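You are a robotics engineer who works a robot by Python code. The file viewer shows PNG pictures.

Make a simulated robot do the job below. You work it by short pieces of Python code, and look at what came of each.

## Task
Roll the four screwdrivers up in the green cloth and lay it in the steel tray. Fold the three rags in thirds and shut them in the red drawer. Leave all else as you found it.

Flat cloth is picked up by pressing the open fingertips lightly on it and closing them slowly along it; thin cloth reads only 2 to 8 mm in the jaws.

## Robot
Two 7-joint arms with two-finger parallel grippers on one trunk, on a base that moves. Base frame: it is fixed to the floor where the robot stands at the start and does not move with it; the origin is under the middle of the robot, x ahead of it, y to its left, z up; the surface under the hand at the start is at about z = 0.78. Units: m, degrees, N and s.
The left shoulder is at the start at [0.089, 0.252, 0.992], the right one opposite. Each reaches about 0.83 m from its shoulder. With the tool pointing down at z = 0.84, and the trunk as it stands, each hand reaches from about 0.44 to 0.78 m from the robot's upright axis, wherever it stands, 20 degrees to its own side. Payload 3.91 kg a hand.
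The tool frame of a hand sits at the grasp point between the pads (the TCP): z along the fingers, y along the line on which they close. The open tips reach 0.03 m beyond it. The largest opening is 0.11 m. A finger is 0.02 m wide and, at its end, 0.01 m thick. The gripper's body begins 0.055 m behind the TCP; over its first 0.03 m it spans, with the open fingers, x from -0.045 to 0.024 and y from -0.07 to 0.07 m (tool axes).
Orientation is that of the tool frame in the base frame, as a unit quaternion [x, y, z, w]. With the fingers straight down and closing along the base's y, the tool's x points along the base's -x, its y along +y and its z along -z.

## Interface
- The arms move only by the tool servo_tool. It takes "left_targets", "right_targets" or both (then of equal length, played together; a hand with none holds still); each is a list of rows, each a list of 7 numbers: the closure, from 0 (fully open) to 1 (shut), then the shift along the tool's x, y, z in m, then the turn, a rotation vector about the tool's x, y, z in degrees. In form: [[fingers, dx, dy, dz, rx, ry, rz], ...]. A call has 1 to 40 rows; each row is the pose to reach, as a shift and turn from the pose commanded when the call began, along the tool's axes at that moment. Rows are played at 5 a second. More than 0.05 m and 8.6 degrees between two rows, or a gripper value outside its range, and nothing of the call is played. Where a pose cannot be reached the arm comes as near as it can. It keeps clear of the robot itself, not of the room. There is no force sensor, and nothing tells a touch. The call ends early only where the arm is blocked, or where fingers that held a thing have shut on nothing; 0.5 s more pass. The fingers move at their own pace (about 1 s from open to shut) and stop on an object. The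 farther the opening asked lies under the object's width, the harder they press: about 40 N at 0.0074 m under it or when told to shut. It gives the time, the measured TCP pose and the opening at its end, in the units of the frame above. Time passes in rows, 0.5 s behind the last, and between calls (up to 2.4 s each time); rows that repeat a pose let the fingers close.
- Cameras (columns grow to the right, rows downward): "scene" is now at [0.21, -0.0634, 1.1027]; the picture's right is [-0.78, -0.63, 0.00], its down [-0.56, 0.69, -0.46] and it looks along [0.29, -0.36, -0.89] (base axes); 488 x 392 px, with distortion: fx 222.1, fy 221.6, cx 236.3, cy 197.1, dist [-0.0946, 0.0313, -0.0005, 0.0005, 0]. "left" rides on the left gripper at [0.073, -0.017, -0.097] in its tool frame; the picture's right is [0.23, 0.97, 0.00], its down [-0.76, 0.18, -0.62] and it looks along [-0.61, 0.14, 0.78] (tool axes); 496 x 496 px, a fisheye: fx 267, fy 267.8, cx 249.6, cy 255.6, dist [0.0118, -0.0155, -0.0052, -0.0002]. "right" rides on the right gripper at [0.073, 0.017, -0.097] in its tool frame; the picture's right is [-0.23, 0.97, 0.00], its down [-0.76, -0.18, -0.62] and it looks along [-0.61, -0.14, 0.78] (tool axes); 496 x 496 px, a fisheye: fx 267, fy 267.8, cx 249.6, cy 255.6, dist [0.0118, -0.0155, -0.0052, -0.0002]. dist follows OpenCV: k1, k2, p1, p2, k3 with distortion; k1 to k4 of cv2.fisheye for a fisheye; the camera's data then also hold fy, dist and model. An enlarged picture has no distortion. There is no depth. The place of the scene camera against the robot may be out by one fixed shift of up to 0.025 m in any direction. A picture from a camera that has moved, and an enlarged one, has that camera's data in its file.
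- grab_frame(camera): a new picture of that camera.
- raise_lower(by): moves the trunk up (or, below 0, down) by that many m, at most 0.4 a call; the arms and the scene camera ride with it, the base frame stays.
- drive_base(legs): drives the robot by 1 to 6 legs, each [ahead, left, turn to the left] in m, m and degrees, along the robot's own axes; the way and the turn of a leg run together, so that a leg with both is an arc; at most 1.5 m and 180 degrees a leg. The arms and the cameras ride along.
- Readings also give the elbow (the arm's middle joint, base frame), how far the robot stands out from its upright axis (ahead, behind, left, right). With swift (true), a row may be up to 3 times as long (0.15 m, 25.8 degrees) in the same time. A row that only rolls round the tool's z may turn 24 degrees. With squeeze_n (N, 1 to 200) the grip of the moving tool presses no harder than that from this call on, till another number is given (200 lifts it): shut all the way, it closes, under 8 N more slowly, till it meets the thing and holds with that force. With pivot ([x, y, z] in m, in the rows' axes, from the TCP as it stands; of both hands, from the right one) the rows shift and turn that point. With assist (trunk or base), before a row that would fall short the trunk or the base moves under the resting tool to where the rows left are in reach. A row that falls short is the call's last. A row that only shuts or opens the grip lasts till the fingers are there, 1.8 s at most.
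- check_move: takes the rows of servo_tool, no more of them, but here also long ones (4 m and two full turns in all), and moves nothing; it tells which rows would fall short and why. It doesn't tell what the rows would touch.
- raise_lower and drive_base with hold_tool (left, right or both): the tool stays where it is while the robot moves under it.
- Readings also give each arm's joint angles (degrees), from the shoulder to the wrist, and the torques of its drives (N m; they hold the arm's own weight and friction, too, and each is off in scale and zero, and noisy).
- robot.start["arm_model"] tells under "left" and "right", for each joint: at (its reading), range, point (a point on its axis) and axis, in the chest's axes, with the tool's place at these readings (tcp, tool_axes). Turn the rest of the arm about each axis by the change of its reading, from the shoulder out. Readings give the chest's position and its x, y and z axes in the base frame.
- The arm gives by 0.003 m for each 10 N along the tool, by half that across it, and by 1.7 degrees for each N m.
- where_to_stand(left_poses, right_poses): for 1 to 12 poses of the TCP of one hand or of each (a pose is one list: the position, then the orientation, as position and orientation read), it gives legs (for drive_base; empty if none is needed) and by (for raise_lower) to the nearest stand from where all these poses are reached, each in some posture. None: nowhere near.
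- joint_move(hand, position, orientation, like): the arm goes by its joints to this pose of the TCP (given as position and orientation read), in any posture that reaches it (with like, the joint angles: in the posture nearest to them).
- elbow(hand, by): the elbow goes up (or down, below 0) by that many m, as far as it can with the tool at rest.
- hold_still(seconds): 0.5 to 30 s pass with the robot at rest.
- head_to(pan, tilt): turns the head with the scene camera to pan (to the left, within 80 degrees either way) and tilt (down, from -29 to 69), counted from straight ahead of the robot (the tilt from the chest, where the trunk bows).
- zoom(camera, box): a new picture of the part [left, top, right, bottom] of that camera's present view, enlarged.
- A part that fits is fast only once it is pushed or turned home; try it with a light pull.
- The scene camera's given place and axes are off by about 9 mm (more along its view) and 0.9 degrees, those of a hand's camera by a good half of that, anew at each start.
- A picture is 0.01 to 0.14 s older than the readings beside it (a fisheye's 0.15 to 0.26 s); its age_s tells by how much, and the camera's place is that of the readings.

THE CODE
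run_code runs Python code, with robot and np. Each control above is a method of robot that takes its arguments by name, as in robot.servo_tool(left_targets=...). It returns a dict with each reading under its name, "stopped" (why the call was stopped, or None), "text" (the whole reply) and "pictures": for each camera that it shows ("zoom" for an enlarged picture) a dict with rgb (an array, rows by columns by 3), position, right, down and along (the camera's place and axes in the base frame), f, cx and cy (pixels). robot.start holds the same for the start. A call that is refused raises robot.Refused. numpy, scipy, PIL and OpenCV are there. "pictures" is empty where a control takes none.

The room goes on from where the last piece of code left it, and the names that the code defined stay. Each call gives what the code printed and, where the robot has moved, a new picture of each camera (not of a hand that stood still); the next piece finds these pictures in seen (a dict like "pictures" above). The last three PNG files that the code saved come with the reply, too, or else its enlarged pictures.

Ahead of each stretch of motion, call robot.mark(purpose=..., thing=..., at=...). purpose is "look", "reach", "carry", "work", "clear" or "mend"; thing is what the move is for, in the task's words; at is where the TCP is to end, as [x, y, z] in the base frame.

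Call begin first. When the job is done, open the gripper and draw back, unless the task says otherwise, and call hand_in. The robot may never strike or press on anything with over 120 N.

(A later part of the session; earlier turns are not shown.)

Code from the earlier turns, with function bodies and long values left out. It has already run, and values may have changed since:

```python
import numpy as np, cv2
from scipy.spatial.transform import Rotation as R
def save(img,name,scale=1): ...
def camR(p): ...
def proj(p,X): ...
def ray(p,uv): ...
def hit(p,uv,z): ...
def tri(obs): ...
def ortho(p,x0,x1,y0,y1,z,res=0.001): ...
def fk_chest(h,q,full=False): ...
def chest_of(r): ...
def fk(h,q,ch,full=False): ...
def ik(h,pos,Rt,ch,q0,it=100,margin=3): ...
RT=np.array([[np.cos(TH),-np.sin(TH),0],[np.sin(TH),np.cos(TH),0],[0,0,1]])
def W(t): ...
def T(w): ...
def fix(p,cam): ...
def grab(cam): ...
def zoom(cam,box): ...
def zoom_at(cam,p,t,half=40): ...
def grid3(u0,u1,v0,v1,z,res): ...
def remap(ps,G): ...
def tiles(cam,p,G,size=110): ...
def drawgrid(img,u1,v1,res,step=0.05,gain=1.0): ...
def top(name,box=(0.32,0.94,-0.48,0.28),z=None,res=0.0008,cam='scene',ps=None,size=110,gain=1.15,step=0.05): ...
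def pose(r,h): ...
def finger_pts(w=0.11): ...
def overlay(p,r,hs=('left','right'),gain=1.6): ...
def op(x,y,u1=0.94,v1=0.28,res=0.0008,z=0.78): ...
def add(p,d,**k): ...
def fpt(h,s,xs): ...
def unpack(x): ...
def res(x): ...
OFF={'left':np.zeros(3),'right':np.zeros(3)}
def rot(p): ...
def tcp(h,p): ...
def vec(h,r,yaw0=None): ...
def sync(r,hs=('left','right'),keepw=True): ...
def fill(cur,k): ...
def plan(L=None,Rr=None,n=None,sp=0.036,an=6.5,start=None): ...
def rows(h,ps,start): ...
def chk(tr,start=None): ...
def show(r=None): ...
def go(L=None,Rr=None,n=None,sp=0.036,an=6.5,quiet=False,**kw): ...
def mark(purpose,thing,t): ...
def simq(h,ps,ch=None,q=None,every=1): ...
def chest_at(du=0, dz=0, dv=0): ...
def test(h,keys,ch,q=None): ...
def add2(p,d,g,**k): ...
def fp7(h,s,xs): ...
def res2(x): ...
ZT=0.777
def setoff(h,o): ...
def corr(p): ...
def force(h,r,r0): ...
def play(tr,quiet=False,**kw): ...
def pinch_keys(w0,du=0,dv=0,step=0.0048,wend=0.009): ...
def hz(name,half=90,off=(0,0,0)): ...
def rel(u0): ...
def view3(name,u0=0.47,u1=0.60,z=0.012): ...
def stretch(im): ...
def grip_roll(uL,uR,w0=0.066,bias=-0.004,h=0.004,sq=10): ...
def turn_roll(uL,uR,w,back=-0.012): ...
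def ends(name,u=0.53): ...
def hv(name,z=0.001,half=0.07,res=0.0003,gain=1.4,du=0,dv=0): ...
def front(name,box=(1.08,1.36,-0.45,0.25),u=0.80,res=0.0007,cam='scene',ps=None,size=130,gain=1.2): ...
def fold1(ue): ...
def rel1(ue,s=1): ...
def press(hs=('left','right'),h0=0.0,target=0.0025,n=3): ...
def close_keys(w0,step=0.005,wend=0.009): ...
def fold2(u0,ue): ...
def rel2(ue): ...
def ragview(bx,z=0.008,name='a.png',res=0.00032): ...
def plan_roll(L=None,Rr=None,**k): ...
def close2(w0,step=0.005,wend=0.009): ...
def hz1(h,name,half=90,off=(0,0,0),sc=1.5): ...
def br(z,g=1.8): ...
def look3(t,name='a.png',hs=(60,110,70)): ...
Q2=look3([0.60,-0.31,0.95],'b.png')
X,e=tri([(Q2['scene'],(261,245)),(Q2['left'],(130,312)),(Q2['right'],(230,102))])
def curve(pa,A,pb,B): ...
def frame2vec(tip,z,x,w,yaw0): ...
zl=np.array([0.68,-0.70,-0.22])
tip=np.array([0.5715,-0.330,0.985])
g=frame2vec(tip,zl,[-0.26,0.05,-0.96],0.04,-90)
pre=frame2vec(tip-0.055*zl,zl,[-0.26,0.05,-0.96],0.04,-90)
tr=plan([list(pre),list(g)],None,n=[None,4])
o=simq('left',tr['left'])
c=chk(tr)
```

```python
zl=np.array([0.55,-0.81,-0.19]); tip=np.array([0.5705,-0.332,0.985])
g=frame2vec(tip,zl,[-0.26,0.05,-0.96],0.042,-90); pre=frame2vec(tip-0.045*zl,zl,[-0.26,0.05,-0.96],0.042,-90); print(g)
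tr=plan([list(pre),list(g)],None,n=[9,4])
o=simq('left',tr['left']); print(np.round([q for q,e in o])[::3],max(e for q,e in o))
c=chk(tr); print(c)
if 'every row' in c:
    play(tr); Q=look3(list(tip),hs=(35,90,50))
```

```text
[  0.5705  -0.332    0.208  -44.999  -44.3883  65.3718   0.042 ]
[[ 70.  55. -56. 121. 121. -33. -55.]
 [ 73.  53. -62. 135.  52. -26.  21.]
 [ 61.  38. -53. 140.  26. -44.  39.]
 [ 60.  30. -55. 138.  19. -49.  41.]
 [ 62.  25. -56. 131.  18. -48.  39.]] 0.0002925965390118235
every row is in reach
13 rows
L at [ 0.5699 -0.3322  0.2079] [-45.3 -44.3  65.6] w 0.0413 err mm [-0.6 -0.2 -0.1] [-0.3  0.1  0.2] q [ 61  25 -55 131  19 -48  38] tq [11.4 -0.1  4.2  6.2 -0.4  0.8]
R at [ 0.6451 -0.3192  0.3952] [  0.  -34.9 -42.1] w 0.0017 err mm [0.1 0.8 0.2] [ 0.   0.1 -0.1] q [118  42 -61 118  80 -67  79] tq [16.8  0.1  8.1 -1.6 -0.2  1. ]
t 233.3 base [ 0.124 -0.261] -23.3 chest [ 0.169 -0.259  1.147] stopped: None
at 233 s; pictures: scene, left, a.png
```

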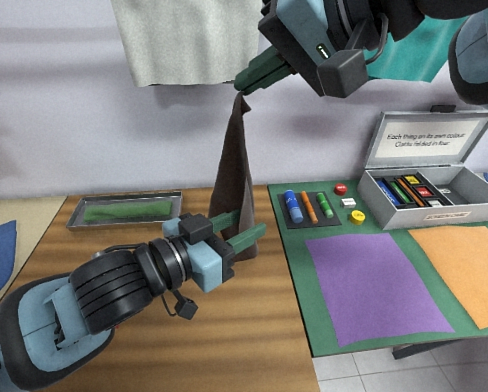

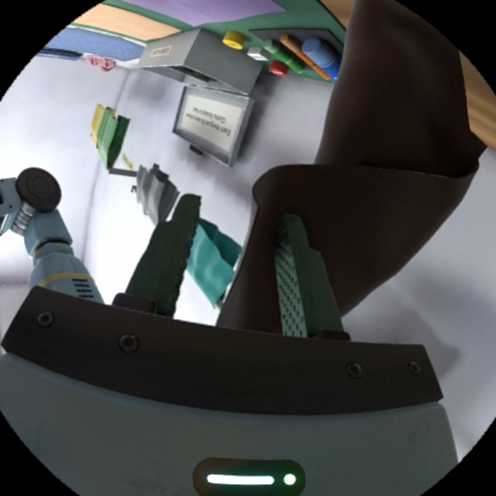

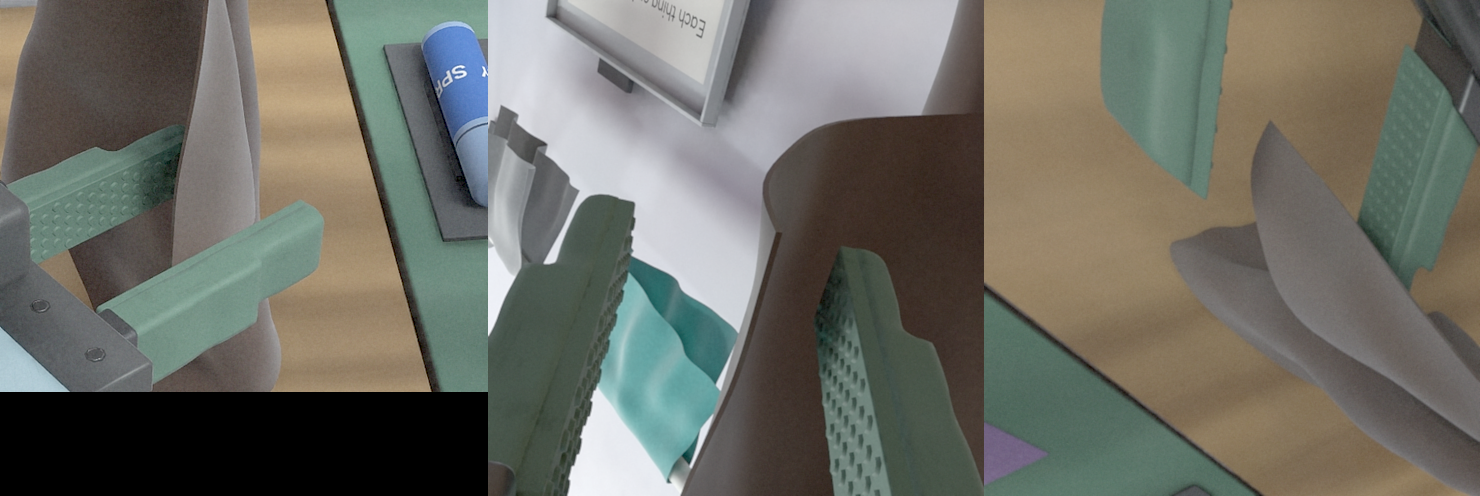

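```python
r=go([dict(w=0.018,du=0.002,dv=0.001),dict(w=0),{}],None,n=[2,1,1],squeeze_n=40)
assert r['left_width']>0.0008
hz1('left','b.png',70)
mark('carry','brown rag: spread it',[0.655,-0.158,0.38])
tr=plan([dict(u=0.585,v=-0.24,h=0.27,yaw=-65,lean=-52,side=42),dict(u=0.655,v=-0.158,h=0.38,yaw=-90,lean=-62,side=0)],
        [dict(u=0.65,v=-0.34,h=0.39),dict(u=0.655,v=-0.353,h=0.38,lean=-25,side=-45)],n=[7,8])
d=np.linalg.norm(tr['left'][:,:3]-tr['right'][:,:3],axis=1); print(d.round(3))
c=chk(tr); print(c)
if 'every row' in c and d.max()<0.204:
    play(tr)
```

```text
4 rows
L at [ 0.5721 -0.3309  0.2077] [-45.3 -44.3  65.6] w 0.0020 err mm [-0.4  0.1 -0.3] [-0.3  0.1  0.2] q [ 61  25 -55 131  19 -48  38] tq [12.5  0.5  4.3  5.4 -0.4  0.9]
R at [ 0.6452 -0.3194  0.3951] [  0.  -34.9 -42.1] w 0.0017 err mm [0.2 0.6 0.1] [ 0.   0.1 -0.1] q [118  42 -61 118  80 -67  79] tq [17.2 -0.2  8.1 -1.7 -0.2  1. ]
t 234.6 base [ 0.124 -0.261] -23.3 chest [ 0.169 -0.259  1.147] stopped: None
[0.193 0.187 0.181 0.177 0.173 0.171 0.169 0.168 0.168 0.169 0.171 0.173 0.177 0.182 0.188 0.195]
every row is in reach
16 rows
L at [ 0.6551 -0.1575  0.3796] [-89.9 -61.9  -0.1] w 0.0020 err mm [ 0.1  0.5 -0.4] [ 0.1  0.1 -0.1] q [ 123   31  -71  127   44 -106   -8] tq [15.6  1.3  6.4 -0.9 -1.   0. ]
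R at [ 0.6551 -0.3527  0.38  ] [ -0.3 -25.2 -45. ] w 0.0017 err mm [0.1 0.3 0. ] [-0.3 -0.2  0. ] q [115  45 -59 111  94 -67  67] tq [17.6  0.   8.3 -1.  -0.1  1. ]
t 238.4 base [ 0.124 -0.261] -23.3 chest [ 0.169 -0.26   1.147] stopped: None
at 238 s; pictures: scene, right, left, b.png
```

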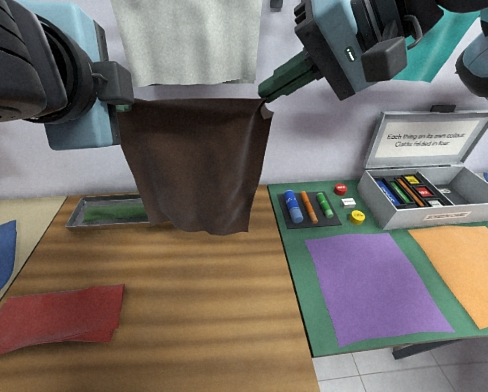

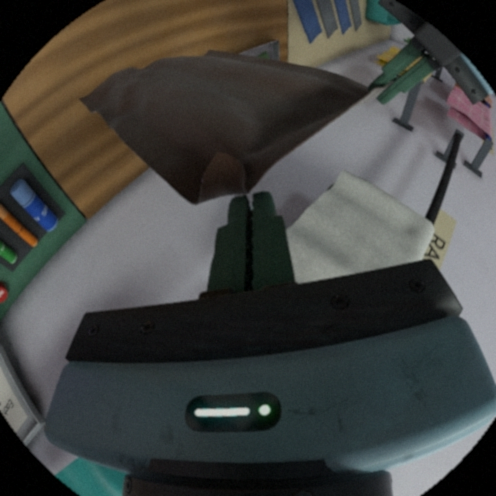

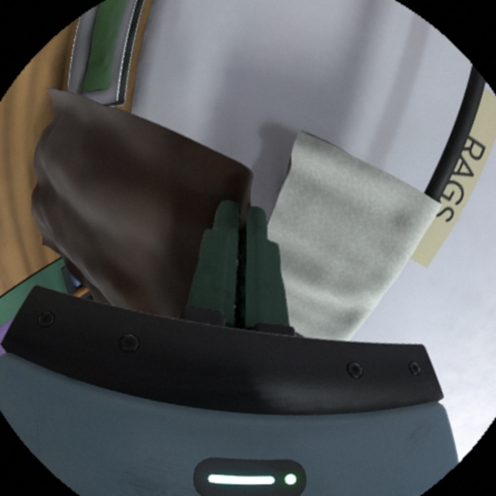

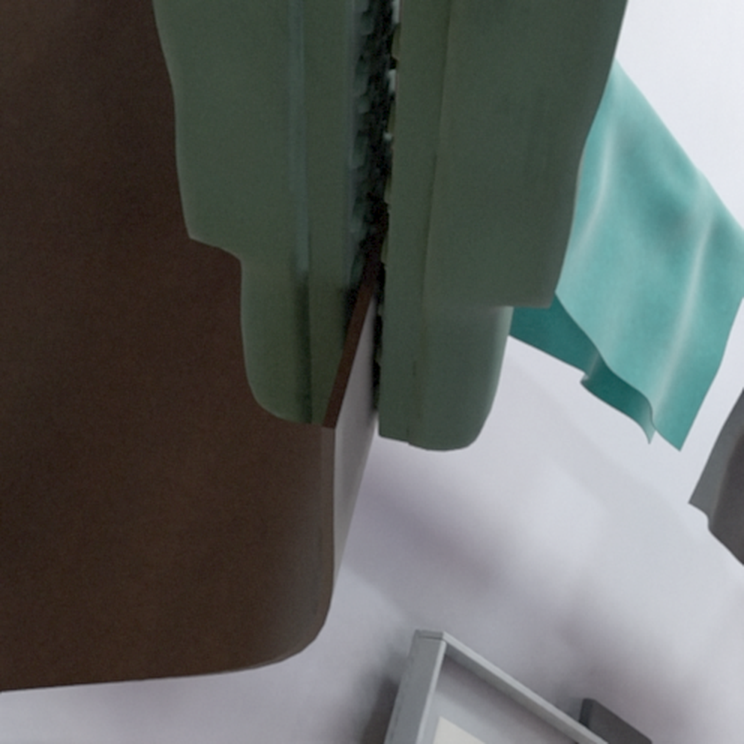

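```python
i,HS=front(None,box=(0.76,1.20,-0.45,-0.07),u=0.665,res=0.00045,size=110,gain=1.8); save(i,'a.png')
Q=look3([0.66,-0.26,0.84],'b.png',hs=(55,60,70))
hz1('right','c.png',80);
```

```text
at 240 s; pictures: a.png, b.png, c.png
```

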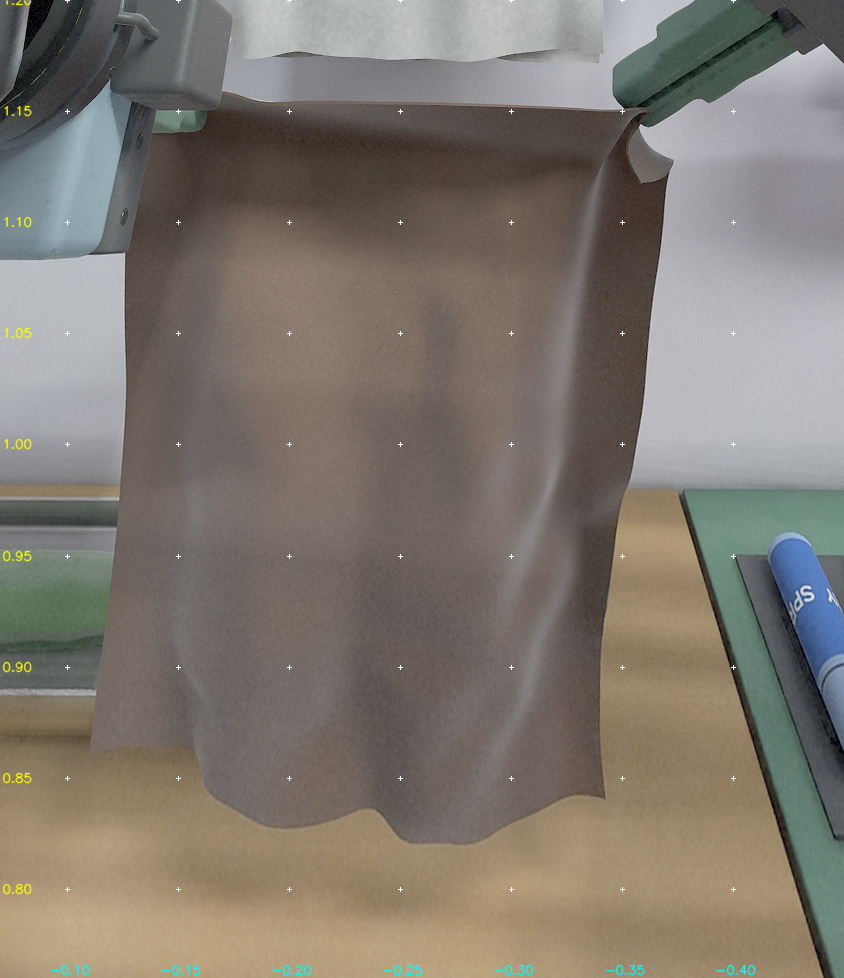

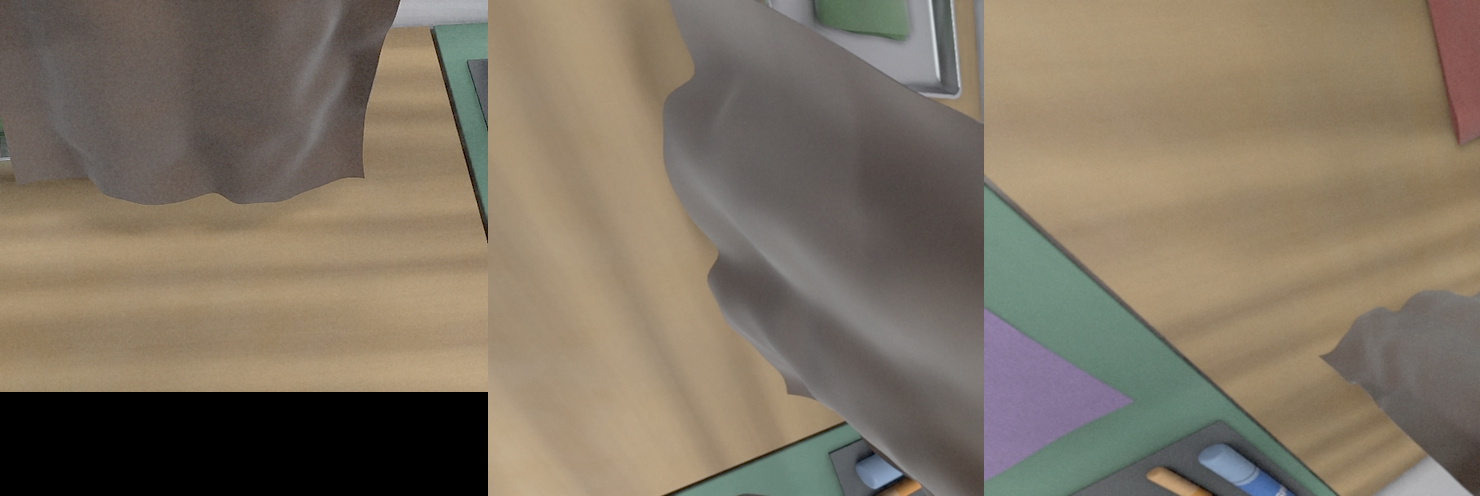

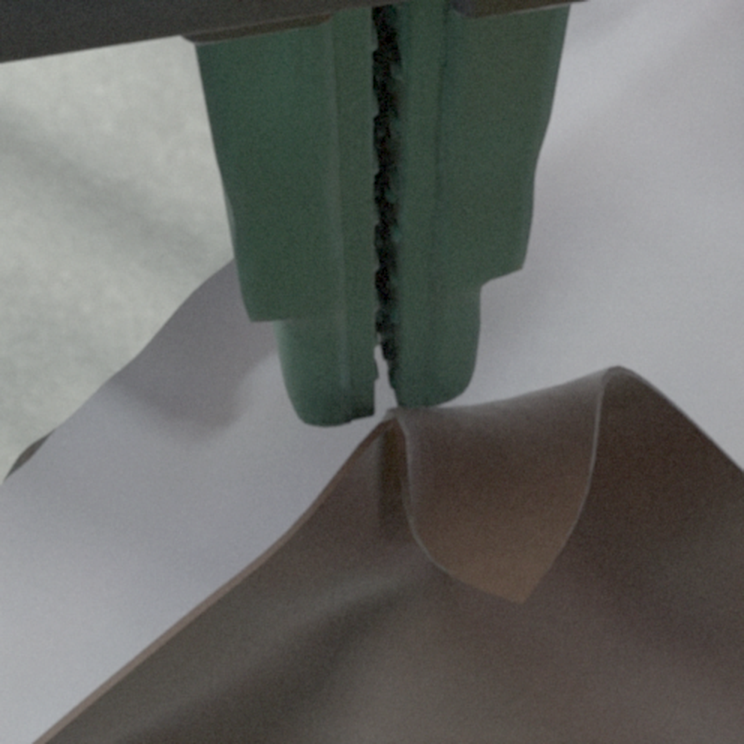

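```python
X,e=tri([(Q['scene'],(364,178)),(Q['left'],(299,394)),(Q['right'],(336,356))]); print('BR',T(X)-[0,0,ZT],e)
X,e=tri([(Q['scene'],(15,183)),(grab('left'),(49,89))]); print('BL',T(X)-[0,0,ZT],e)
X,e=tri([(Q['scene'],(250,203)),(Q['left'],(221,278))]); print('lobe',T(X)-[0,0,ZT],e)
```

```text
BR [ 0.6664 -0.3425  0.064 ] [0.0014811808502468388, 0.0026865029625269886, 0.0012605507978557357]
BL [ 0.6787 -0.1103  0.0802] [0.008714500053359974, 0.008714500053359995]
lobe [ 0.6603 -0.2614  0.0505] [0.0001269216222677172, 0.0001269216222677879]
at 240 s; pictures: none, as the robot has not moved
```

```python
mark('work','brown rag: lay it out',[0.355,-0.178,0.085])
r=robot.drive_base(legs=[[-0.06,0,0]],hold_tool='both'); sync(r); show(r)
assert r['right_width']>0.0008
us=[0.652,0.628,0.582,0.51,0.425,0.355]; hs=[0.335,0.312,0.298,0.24,0.16,0.085]
L=[dict(u=u,h=h,v=-0.180,lean=l) for u,h,l in zip(us,hs,[-60,-58,-54,-38,-14,10])]
Rr=[dict(u=u,h=h+0.010,v=-0.370,lean=l,side=s) for u,h,l,s in zip(us,hs,[-22,-20,-18,-12,-3,10],[-42,-41,-39,-30,-16,-3])]
tr=plan(L,Rr,n=[4,3,3,4,5,6])
c=chk(tr); print(c)
if 'every row' in c:
    play(tr)
    bx=(0.33,0.66,-0.45,-0.09)
    i1,_=top(None,box=bx,z=ZT+0.002,res=0.00072,cam='left',size=170); i2,_=top(None,box=bx,z=ZT+0.002,res=0.00072,cam='right',size=170)
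    save(np.hstack([drawgrid(i,bx[1],bx[3],0.00072,0.04,1.6) for i in (i1,i2)]),'a.png')
    img,_=top('c.png',box=(0.33,0.68,-0.48,-0.03),z=ZT+0.002,res=0.0005,step=0.02,gain=1.6)
    hz('b.png',90)
```

```text
L at [ 0.6556 -0.1577  0.3805] [-89.7 -62.    0. ] w 0.0020 err mm [0. 0. 0.] [0. 0. 0.] q [122  30 -72 116  41 -97 -15] tq [17.3  0.8  6.8 -0.6 -1.1  0. ]
R at [ 0.6555 -0.3527  0.3804] [ -0.2 -25.2 -44.9] w 0.0017 err mm [0. 0. 0.] [0. 0. 0.] q [115  39 -59  97  95 -68  58] tq [19.9  0.5  8.4 -0.2  0.   0.9]
t 242.7 base [ 0.066 -0.257] -23.1 chest [ 0.11  -0.259  1.147] stopped: None
every row is in reach
25 rows
L at [ 0.3555 -0.1803  0.0847] [-89.7  10.    0.2] w 0.0020 err mm [ 0.5 -0.3 -0.3] [ 0.  -0.   0.1] q [105  29 -90 131  89 -90  12] tq [13.8  1.   6.2  2.2  0.2  0.1]
R at [ 0.3554 -0.3692  0.0944] [-0.2 10.  -3.1] w 0.0017 err mm [ 0.4  0.8 -0.6] [ 0.  -0.  -0.1] q [102  35 -86 135  88 -90  99] tq [14.4 -0.1  6.7  0.8  0.2  0.1]
t 248.2 base [ 0.066 -0.257] -23.1 chest [ 0.11  -0.259  1.147] stopped: None
at 248 s; pictures: scene, right, left, a.png, c.png, b.png
```

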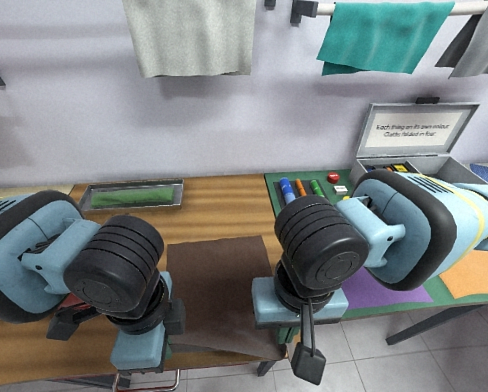

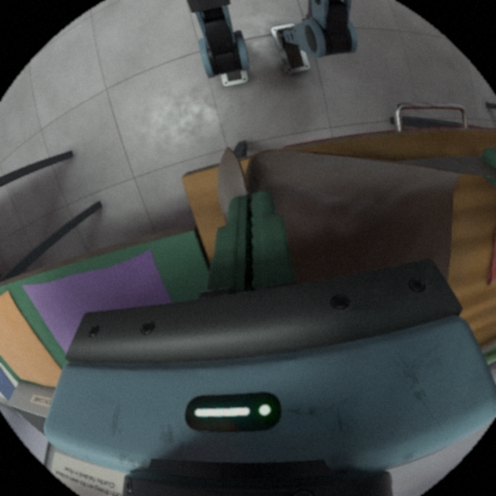

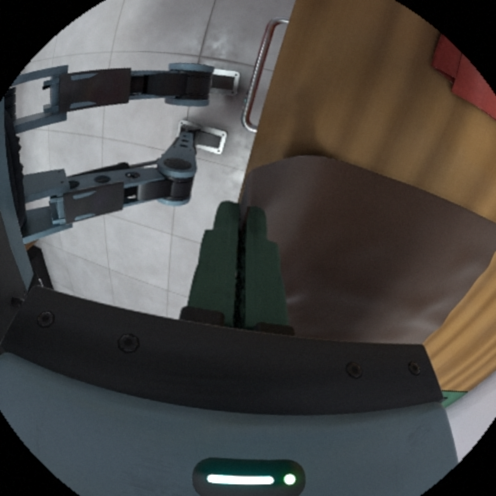

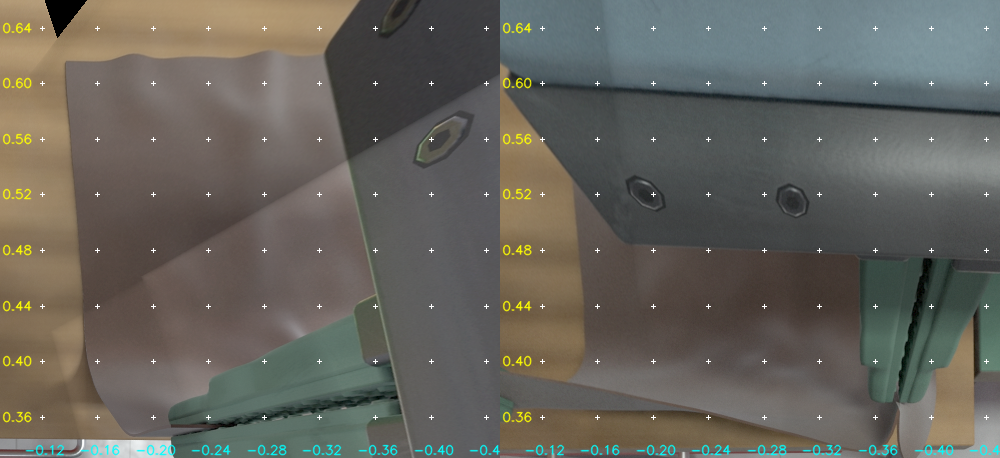

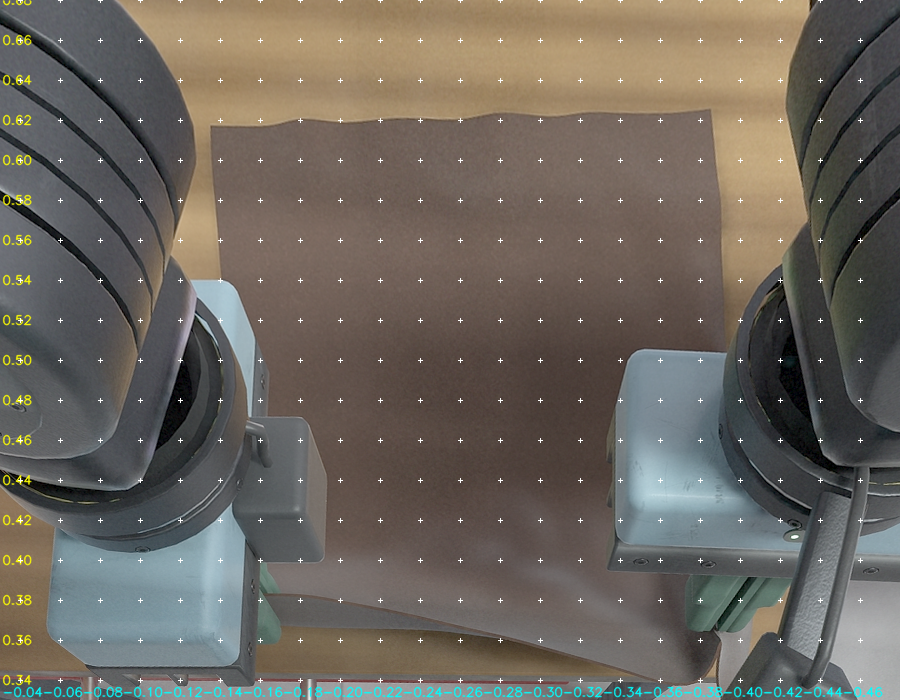

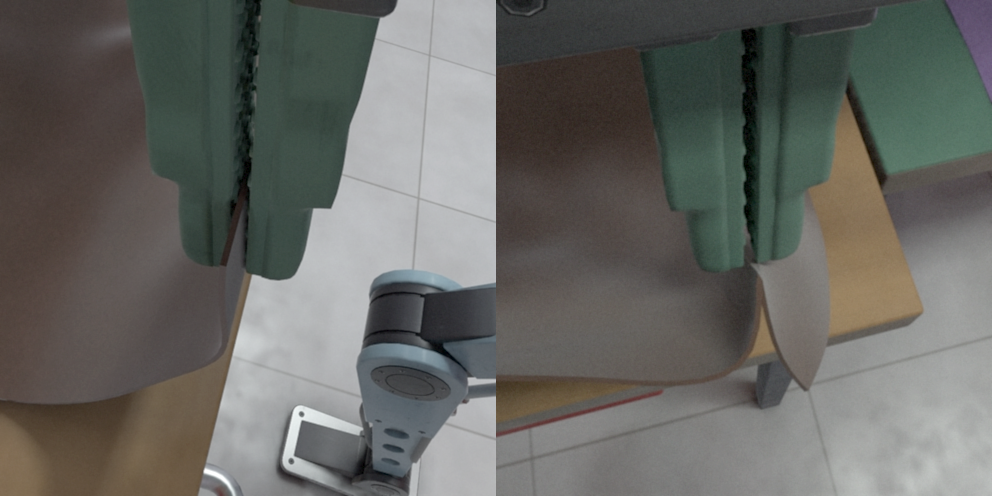

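```python
mark('work','brown rag: first fold',[0.486,-0.166,0.013])
L=[dict(u=0.375,h=0.07,v=-0.174,lean=12),dict(u=0.428,h=0.056,v=-0.168,lean=20),dict(u=0.468,h=0.032,v=-0.166,lean=28),dict(u=0.486,h=0.013,lean=32)]+rel1(0.486)+[dict(u=0.56,h=0.04,w=0.048),dict(u=0.586,v=-0.160,h=0.03)]
Rr=[dict(u=0.375,h=0.075,v=-0.364,lean=20,side=0),dict(u=0.43,h=0.058,v=-0.358,lean=35),dict(u=0.472,h=0.033,v=-0.356,lean=48),dict(u=0.492,h=0.015,lean=55),dict(u=0.496,h=0.015,w=0.012,lean=53),dict(u=0.512,h=0.013,w=0.014,lean=42),dict(u=0.535,h=0.012,lean=28),dict(u=0.56,h=0.04,lean=10,yaw=30,w=0.048),dict(u=0.593,v=-0.364,h=0.03,lean=0,yaw=90)]
tr=plan(L,Rr,n=[2,3,3,3,2,3,3,3,3],an=7.5)
for h in tr:
    ww=tr[h][:,6]; ww[(ww>1e-6)&(ww<0.012)]=0.012
c=chk(tr); print(c)
if 'every row' in c:
    play(tr)
    ragview((0.38,0.64,-0.43,-0.10),z=0.004,res=0.0005)
    img,_=top('c.png',box=(0.36,0.66,-0.45,-0.09),z=ZT+0.004,res=0.0004,step=0.02,gain=1.6,size=80)
```

```text
every row is in reach
34 rows
L at [ 0.5864 -0.1602  0.0298] [-89.7  -0.1   0.2] w 0.0462 err mm [ 0.4 -0.2 -0.2] [ 0.  -0.1  0.2] q [106  25 -92  90  80 -83 -24] tq [19.1  0.1  6.9  2.  -0.2  0. ]
R at [ 0.5932 -0.3635  0.0302] [89.9 -0.   0.2] w 0.0485 err mm [0.2 0.5 0.2] [-0.1 -0.   0.2] q [110  23 -99  88  84 -78 -24] tq [21.6 -0.5  8.4 -0.   0.  -0.1]
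t 255.5 base [ 0.066 -0.257] -23.1 chest [ 0.11  -0.259  1.147] stopped: None
at 256 s; pictures: scene, right, left, a.png, c.png
```

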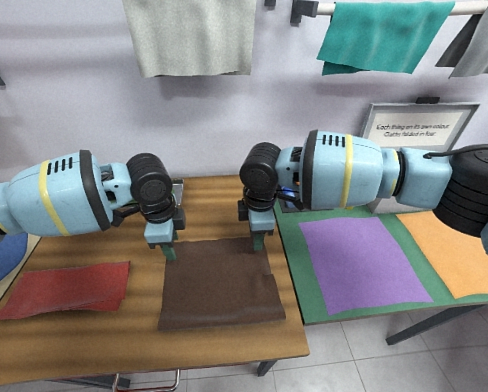

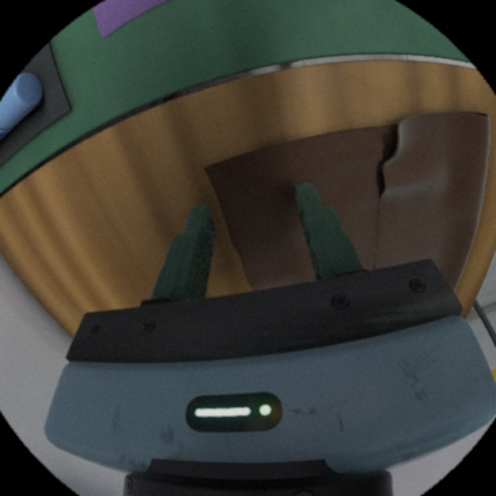

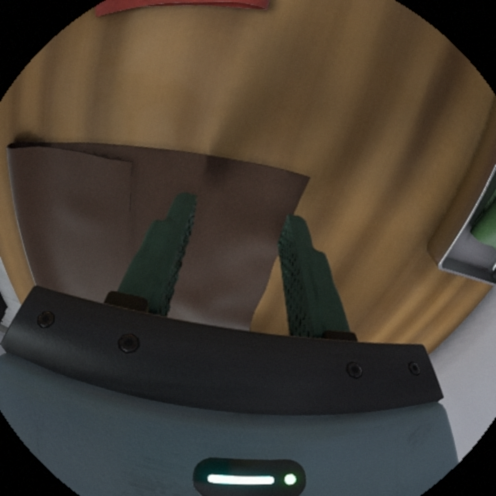

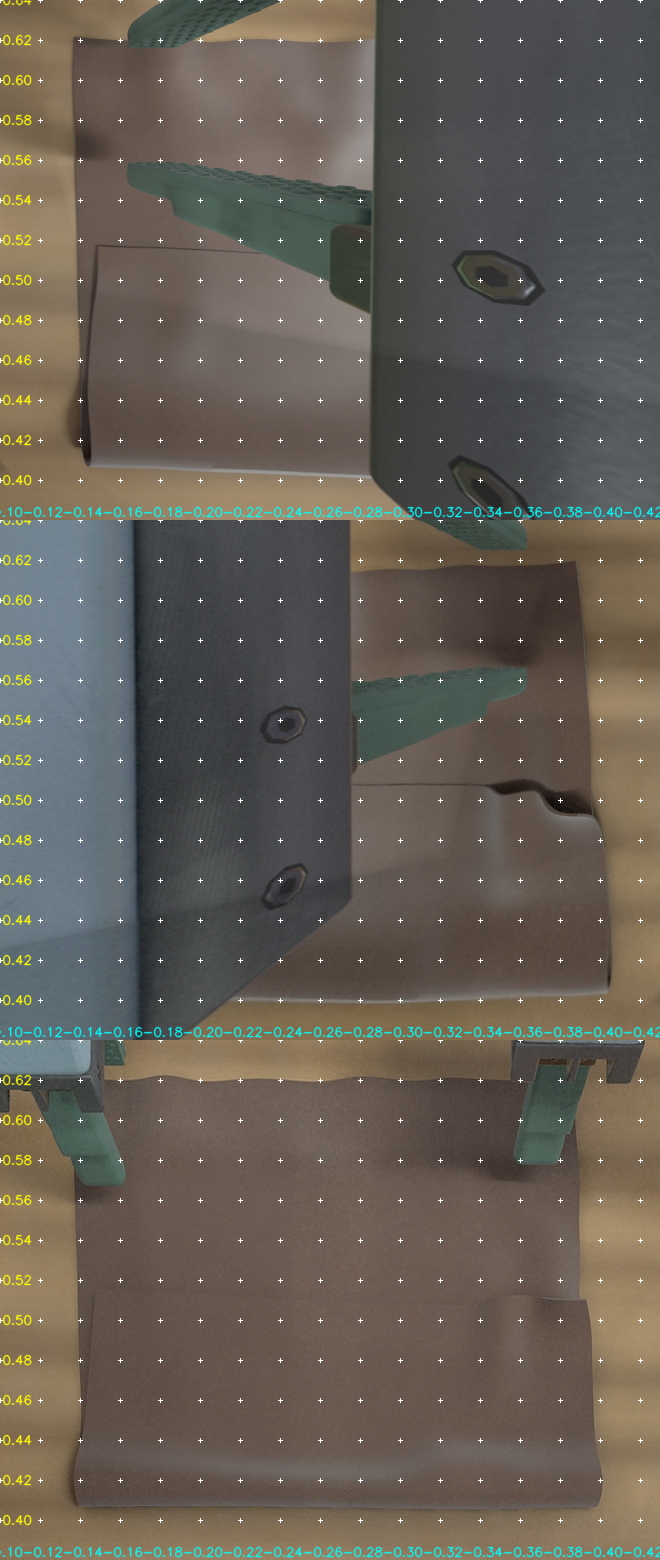

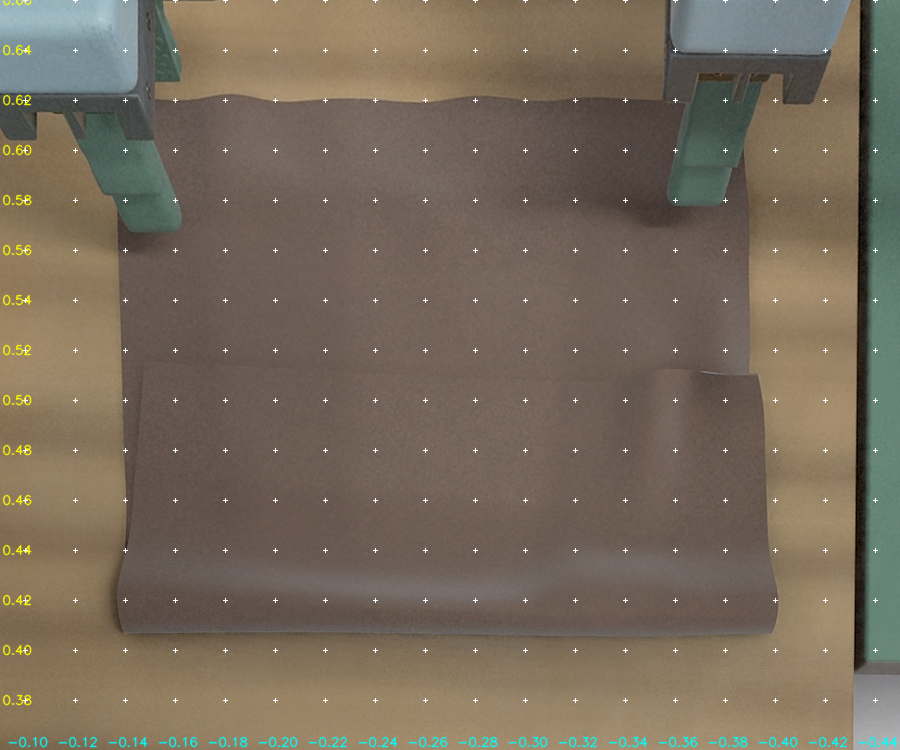

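```python
mark('work','brown rag: pinch the far edge',[0.591,-0.160,0.0])
go([dict(u=0.591,h=0.008,w=0.044)],[dict(u=0.589,h=0.008,w=0.044)],n=[3],quiet=True)
press(h0=-0.0005,target=0.003,n=2)
def close3(w0,step=0.004,wend=0.009):
    n=int(np.ceil((w0-wend)/step)); ks=[dict(w=w0-(w0-wend)*(i+1)/n,dyaw=0.25*(-1)**i) for i in range(n)]
    return ks+[dict(w=0),{}]
r=go(close_keys(0.044,0.007),close_keys(0.044,0.007),squeeze_n=40)
hz('a.png')
img,_=top('c.png',box=(0.36,0.66,-0.45,-0.09),z=ZT+0.004,res=0.0004,step=0.02,gain=1.6,size=100)
```

```text
press {'left': (np.float64(3.2), np.float64(-0.0005)), 'right': (np.float64(1.1), np.float64(-0.0005))}
press {'left': (np.float64(3.2), np.float64(-0.0005)), 'right': (np.float64(2.8), np.float64(-0.0024))}
7 rows
L at [ 0.5917 -0.161   0.0027] [-89.7  -0.2   0.1] w 0.0026 err mm [ 0.7 -1.   3.2] [ 0.  -0.2  0.1] q [103  24 -93  87  78 -80 -25] tq [17.3  1.   5.2  1.6 -0.3  0.1]
R at [ 0.5889 -0.3631  0.0004] [90.  -0.2 -0.1] w 0.0026 err mm [-0.1  0.9  2.8] [-0.  -0.2 -0.1] q [ 107   23 -101   87   82  -75  -24] tq [17.9 -0.2  6.2  0.2  0.1  0. ]
t 265.5 base [ 0.066 -0.257] -23.1 chest [ 0.109 -0.259  1.147] stopped: None
at 266 s; pictures: scene, right, left, a.png, c.png
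```

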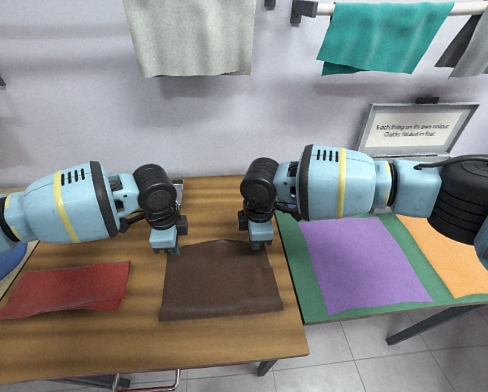

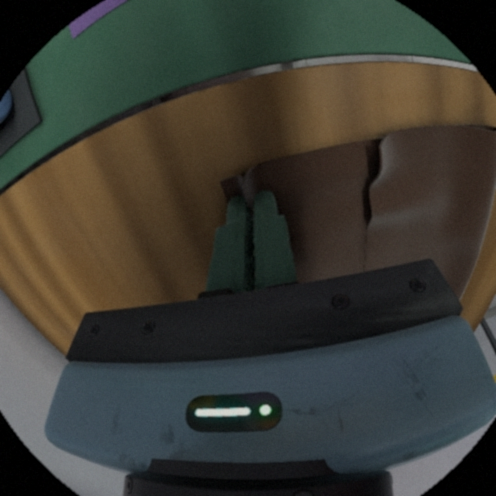

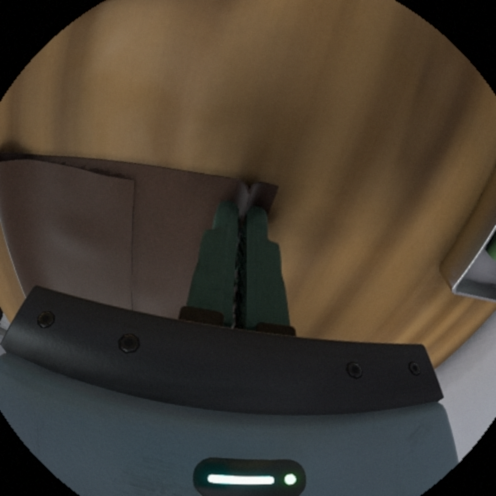

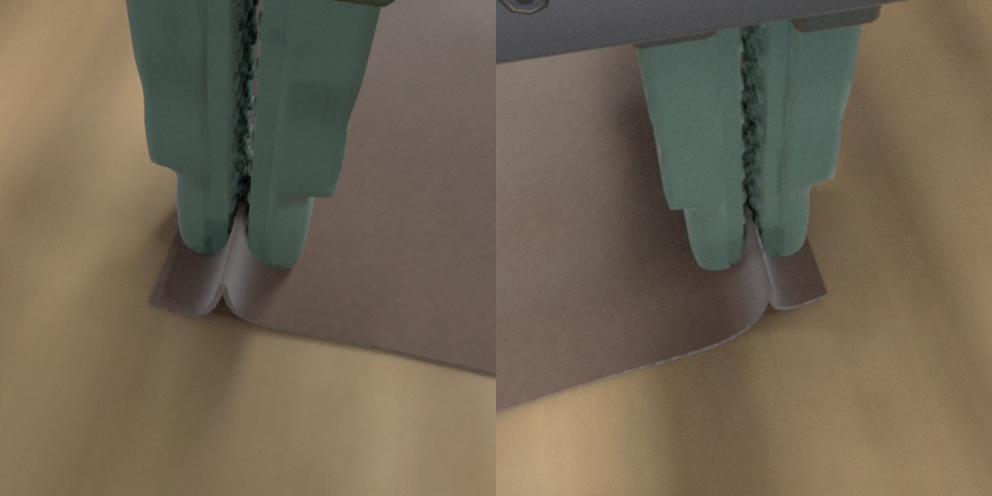

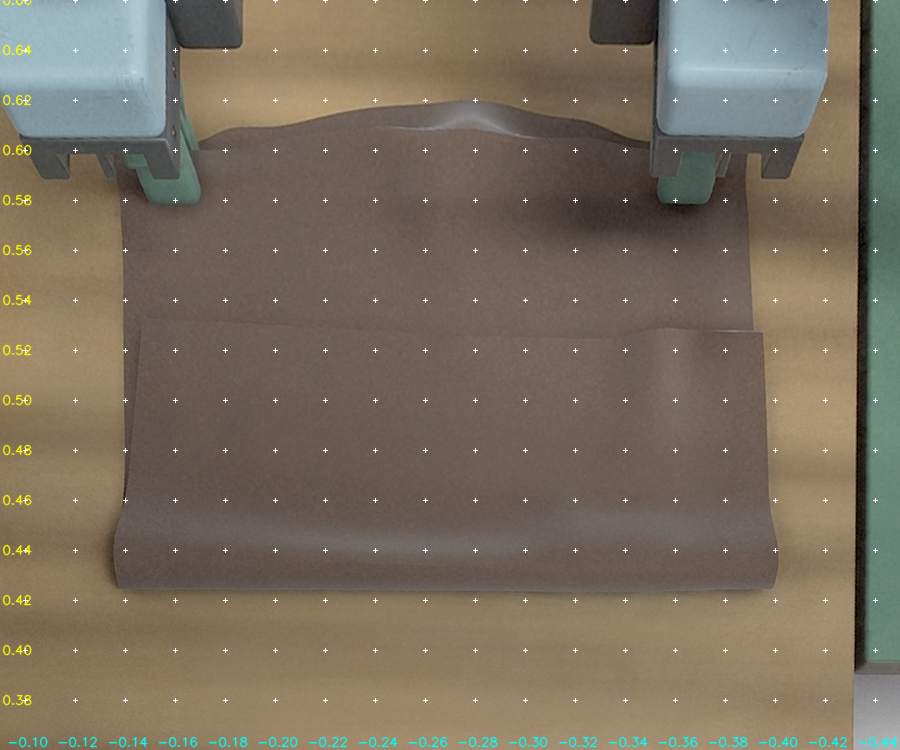

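```python
mark('work','brown rag: second fold',[0.484,-0.160,0.016])
def rel3(ue,hs):
    return [dict(u=ue+0.002,h=0.024,w=0.035,lean=-22),dict(u=ue-0.019,h=0.027,w=0.09,lean=0),dict(h=hs),dict(u=ue-0.049,w=0.03),dict(u=ue-0.049,h=0.035,w=0.04)]
tr=plan(fold2(0.5915,0.484)+rel3(0.484,0.0078),fold2(0.589,0.477)+rel3(0.477,0.0056),n=[3,3,3,3,3,4,3,7,3])
for h in tr:
    ww=tr[h][:,6]; ww[(ww>1e-6)&(ww<0.012)]=0.012
c=chk(tr); print(c)
if 'every row' in c:
    play(tr)
    ragview((0.39,0.57,-0.43,-0.10),z=0.008,res=0.0004)
```

```text
every row is in reach
32 rows
L at [ 0.4349 -0.1605  0.0344] [-89.7   0.   -0. ] w 0.0396 err mm [-0.1 -0.5 -0.6] [ 0.  0. -0.] q [104  32 -95 123  74 -86   2] tq [15.6  0.7  6.9  2.3  0.  -0.1]
R at [ 0.4278 -0.3638  0.0344] [90.  -0.1 -0.1] w 0.0399 err mm [-0.2  0.2 -0.6] [-0.  -0.1 -0.1] q [ 110   31 -104  124   76  -79    5] tq [16.8 -0.1  7.5  0.9  0.  -0.1]
t 272.4 base [ 0.066 -0.257] -23.1 chest [ 0.11  -0.259  1.147] stopped: None
at 272 s; pictures: scene, right, left, a.png
```

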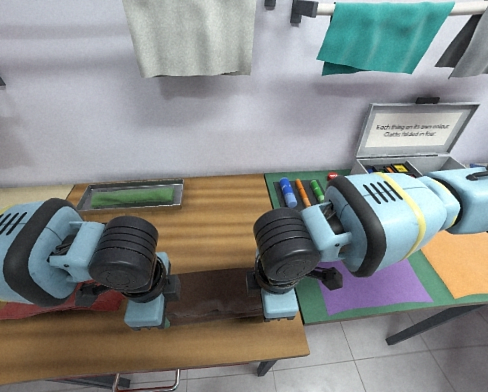

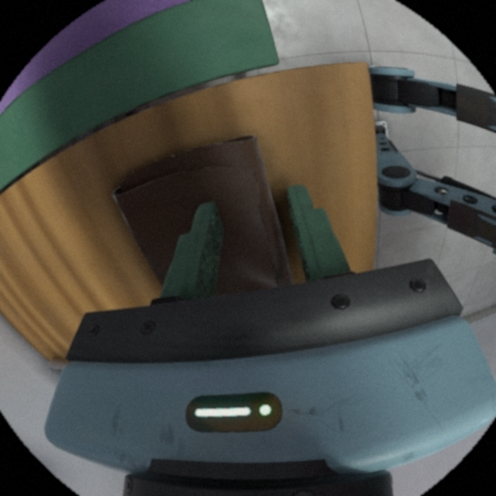

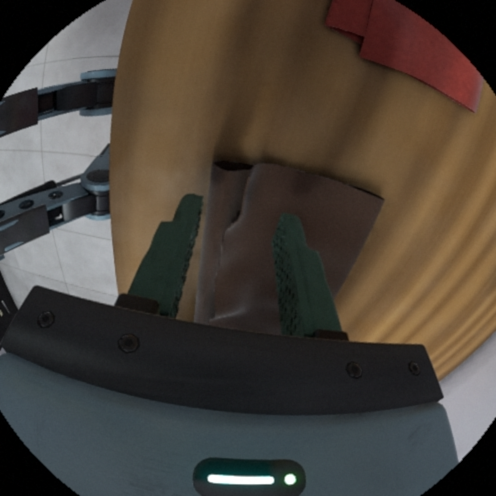

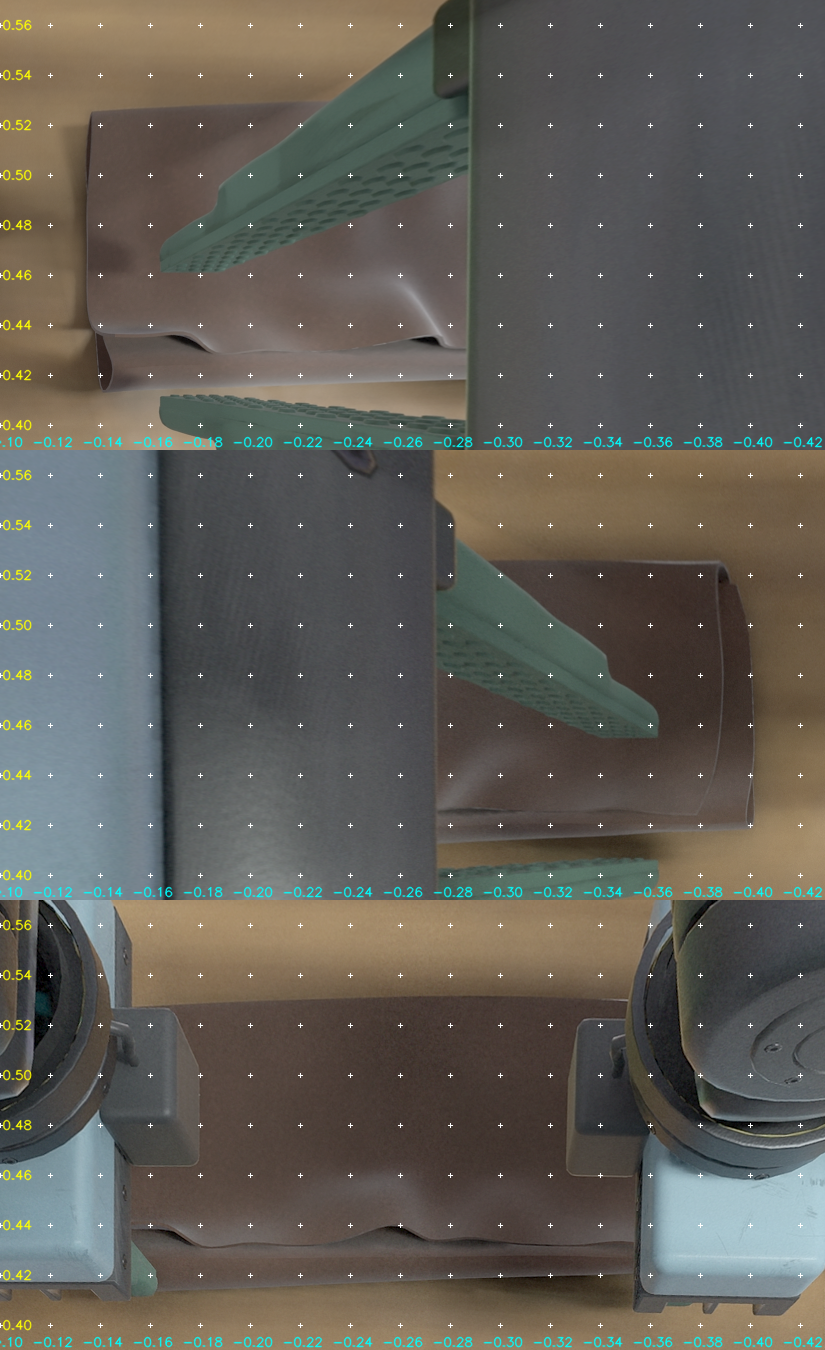

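```python
mark('reach','white rag',[0.765,-0.150,0.32])
tr=plan([dict(u=0.55,v=-0.155,h=0.13,lean=-50,w=0.035),dict(u=0.665,v=-0.150,h=0.32,lean=-135,yaw=-90)],
        [dict(u=0.55,v=-0.357,h=0.13,lean=-50,w=0.035),dict(u=0.665,v=-0.350,h=0.32,lean=-135,yaw=90)],an=7.5)
c=chk(tr); print(c)
if 'every row' in c:
    play(tr,quiet=True)
    r=robot.drive_base(legs=[[0.10,0,0]]); sync(r); show(r)
    bx=(0.75,0.87,-0.41,-0.09)
    i1,_=top(None,box=bx,z=1.135,res=0.00033,cam='left',size=150); i2,_=top(None,box=bx,z=1.135,res=0.00033,cam='right',size=150); i3,_=top(None,box=bx,z=1.135,res=0.00033,size=80)
    save(np.vstack([drawgrid(i,bx[1],bx[3],0.00033,0.02,1.2) for i in (i1,i2,i3)]),'c.png')
    for h in ('left','right','scene'): print(h,T(grab(h)['position']))
```

```text
every row is in reach
L at [ 0.724  -0.1509  0.3194] [ -90.1 -134.8   -0.1] w 0.0366 err mm [0. 0. 0.] [0. 0. 0.] q [ 107   27 -112  102  -60  -99   24] tq [17.9  0.9  6.7  2.  -0.7 -0.3]
R at [ 0.7236 -0.3501  0.3198] [  90.  -134.9   -0.2] w 0.0340 err mm [0. 0. 0.] [0. 0. 0.] q [ 108   22 -114  100  -58 -102   23] tq [20.  -0.3  8.   0.4 -0.4 -0.4]
t 280.6 base [ 0.122 -0.254] -23.1 chest [ 0.169 -0.259  1.147] stopped: stopped in leg 1: the robot was blocked (the scanner: something stands in the base's way); the commanded pose is now the measured one
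left [ 0.6481 -0.0816  1.0043]
right [ 0.6421 -0.4228  0.9898]
scene [ 0.3394 -0.2835  1.2734]
at 281 s; pictures: scene, right, left, c.png
```

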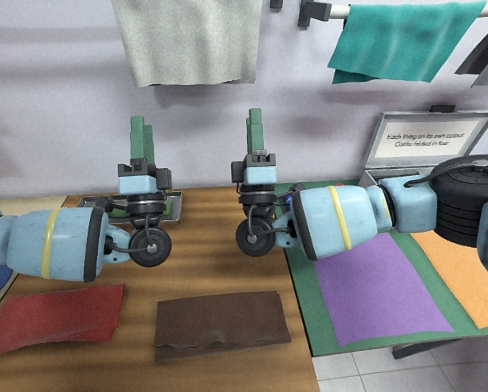

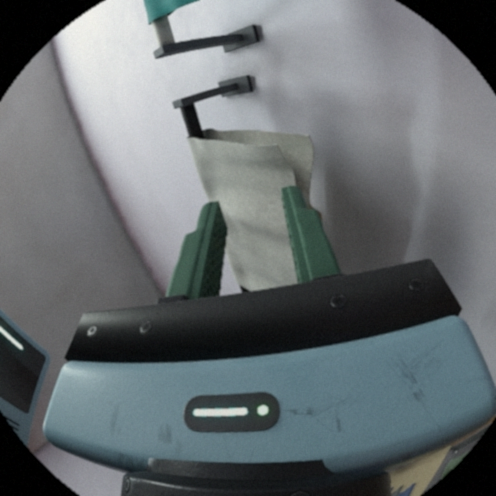

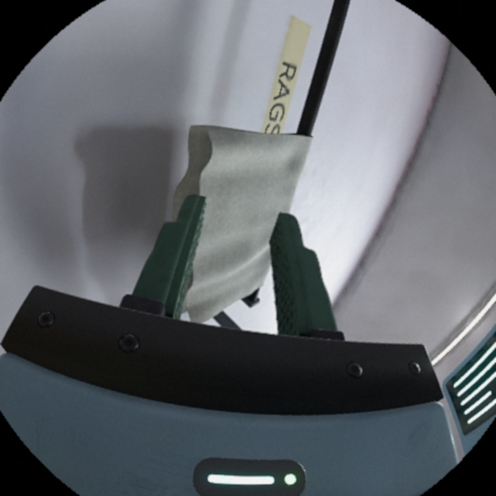

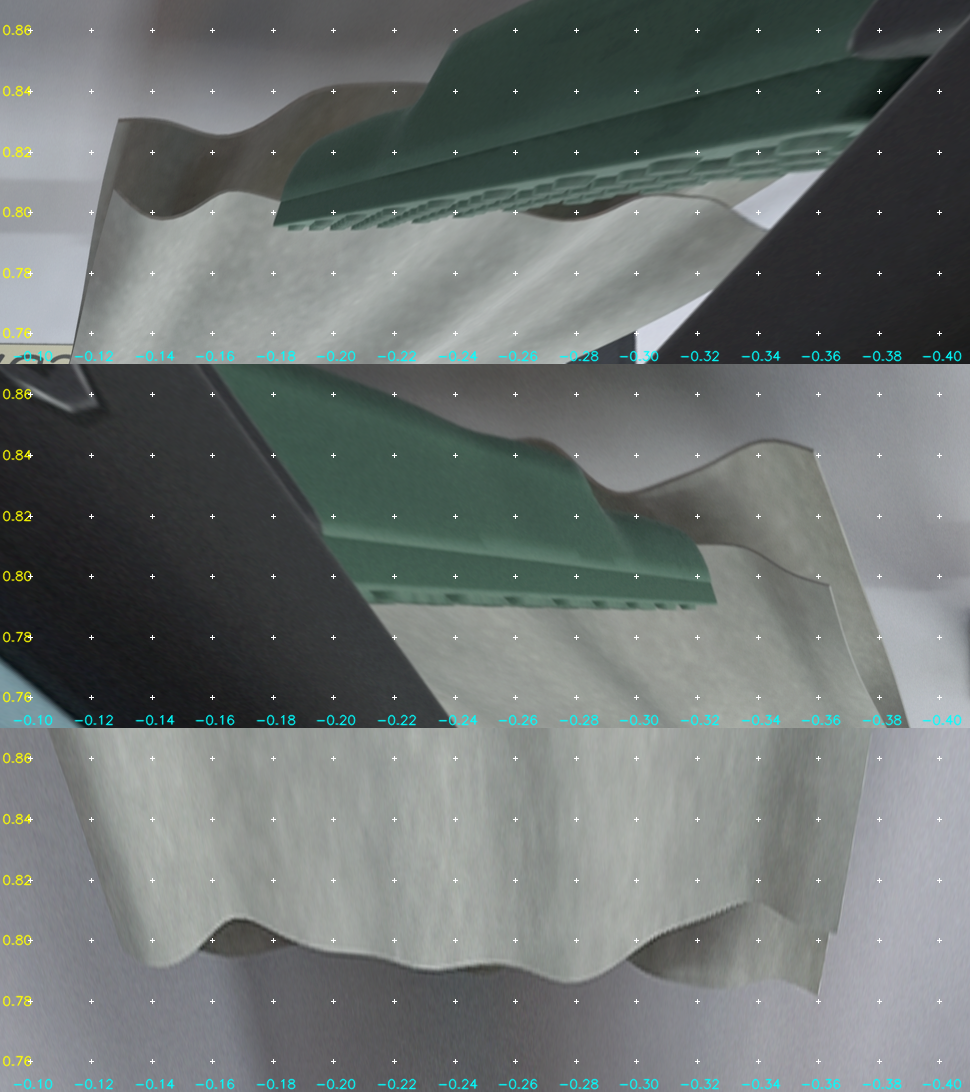

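```python
mark('reach','white rag',[0.795,-0.146,1.160-ZT])
tr=plan([dict(u=0.7955,v=-0.146,h=1.124-ZT,lean=-150,w=0.03),dict(u=0.7945,h=1.160-ZT)],
        [dict(u=0.803,v=-0.346,h=1.126-ZT,lean=-150,w=0.03),dict(u=0.802,h=1.162-ZT)],n=[5,4])
c=chk(tr); print(c)
if 'every row' in c: play(tr)
hz('a.png',90)
```

```text
every row is in reach
9 rows
L at [ 0.7944 -0.146   0.3838] [ -90.  -150.    -0.2] w 0.0297 err mm [-0.1  0.   0.8] [ 0.1  0.  -0.1] q [ 110   19 -110   76  -65  -95   38] tq [20.4  0.6  6.2 -0.2 -0.6 -0.4]
R at [ 0.8015 -0.3462  0.3856] [  90.1 -149.8    0. ] w 0.0300 err mm [-0.5 -0.2  0.6] [0.1 0.2 0.2] q [ 108   14 -107   71  -66  -93   37] tq [23.1 -0.2  7.4 -0.9 -0.3 -0.5]
t 282.9 base [ 0.122 -0.254] -23.1 chest [ 0.169 -0.259  1.147] stopped: None
at 283 s; pictures: scene, right, left, a.png
```

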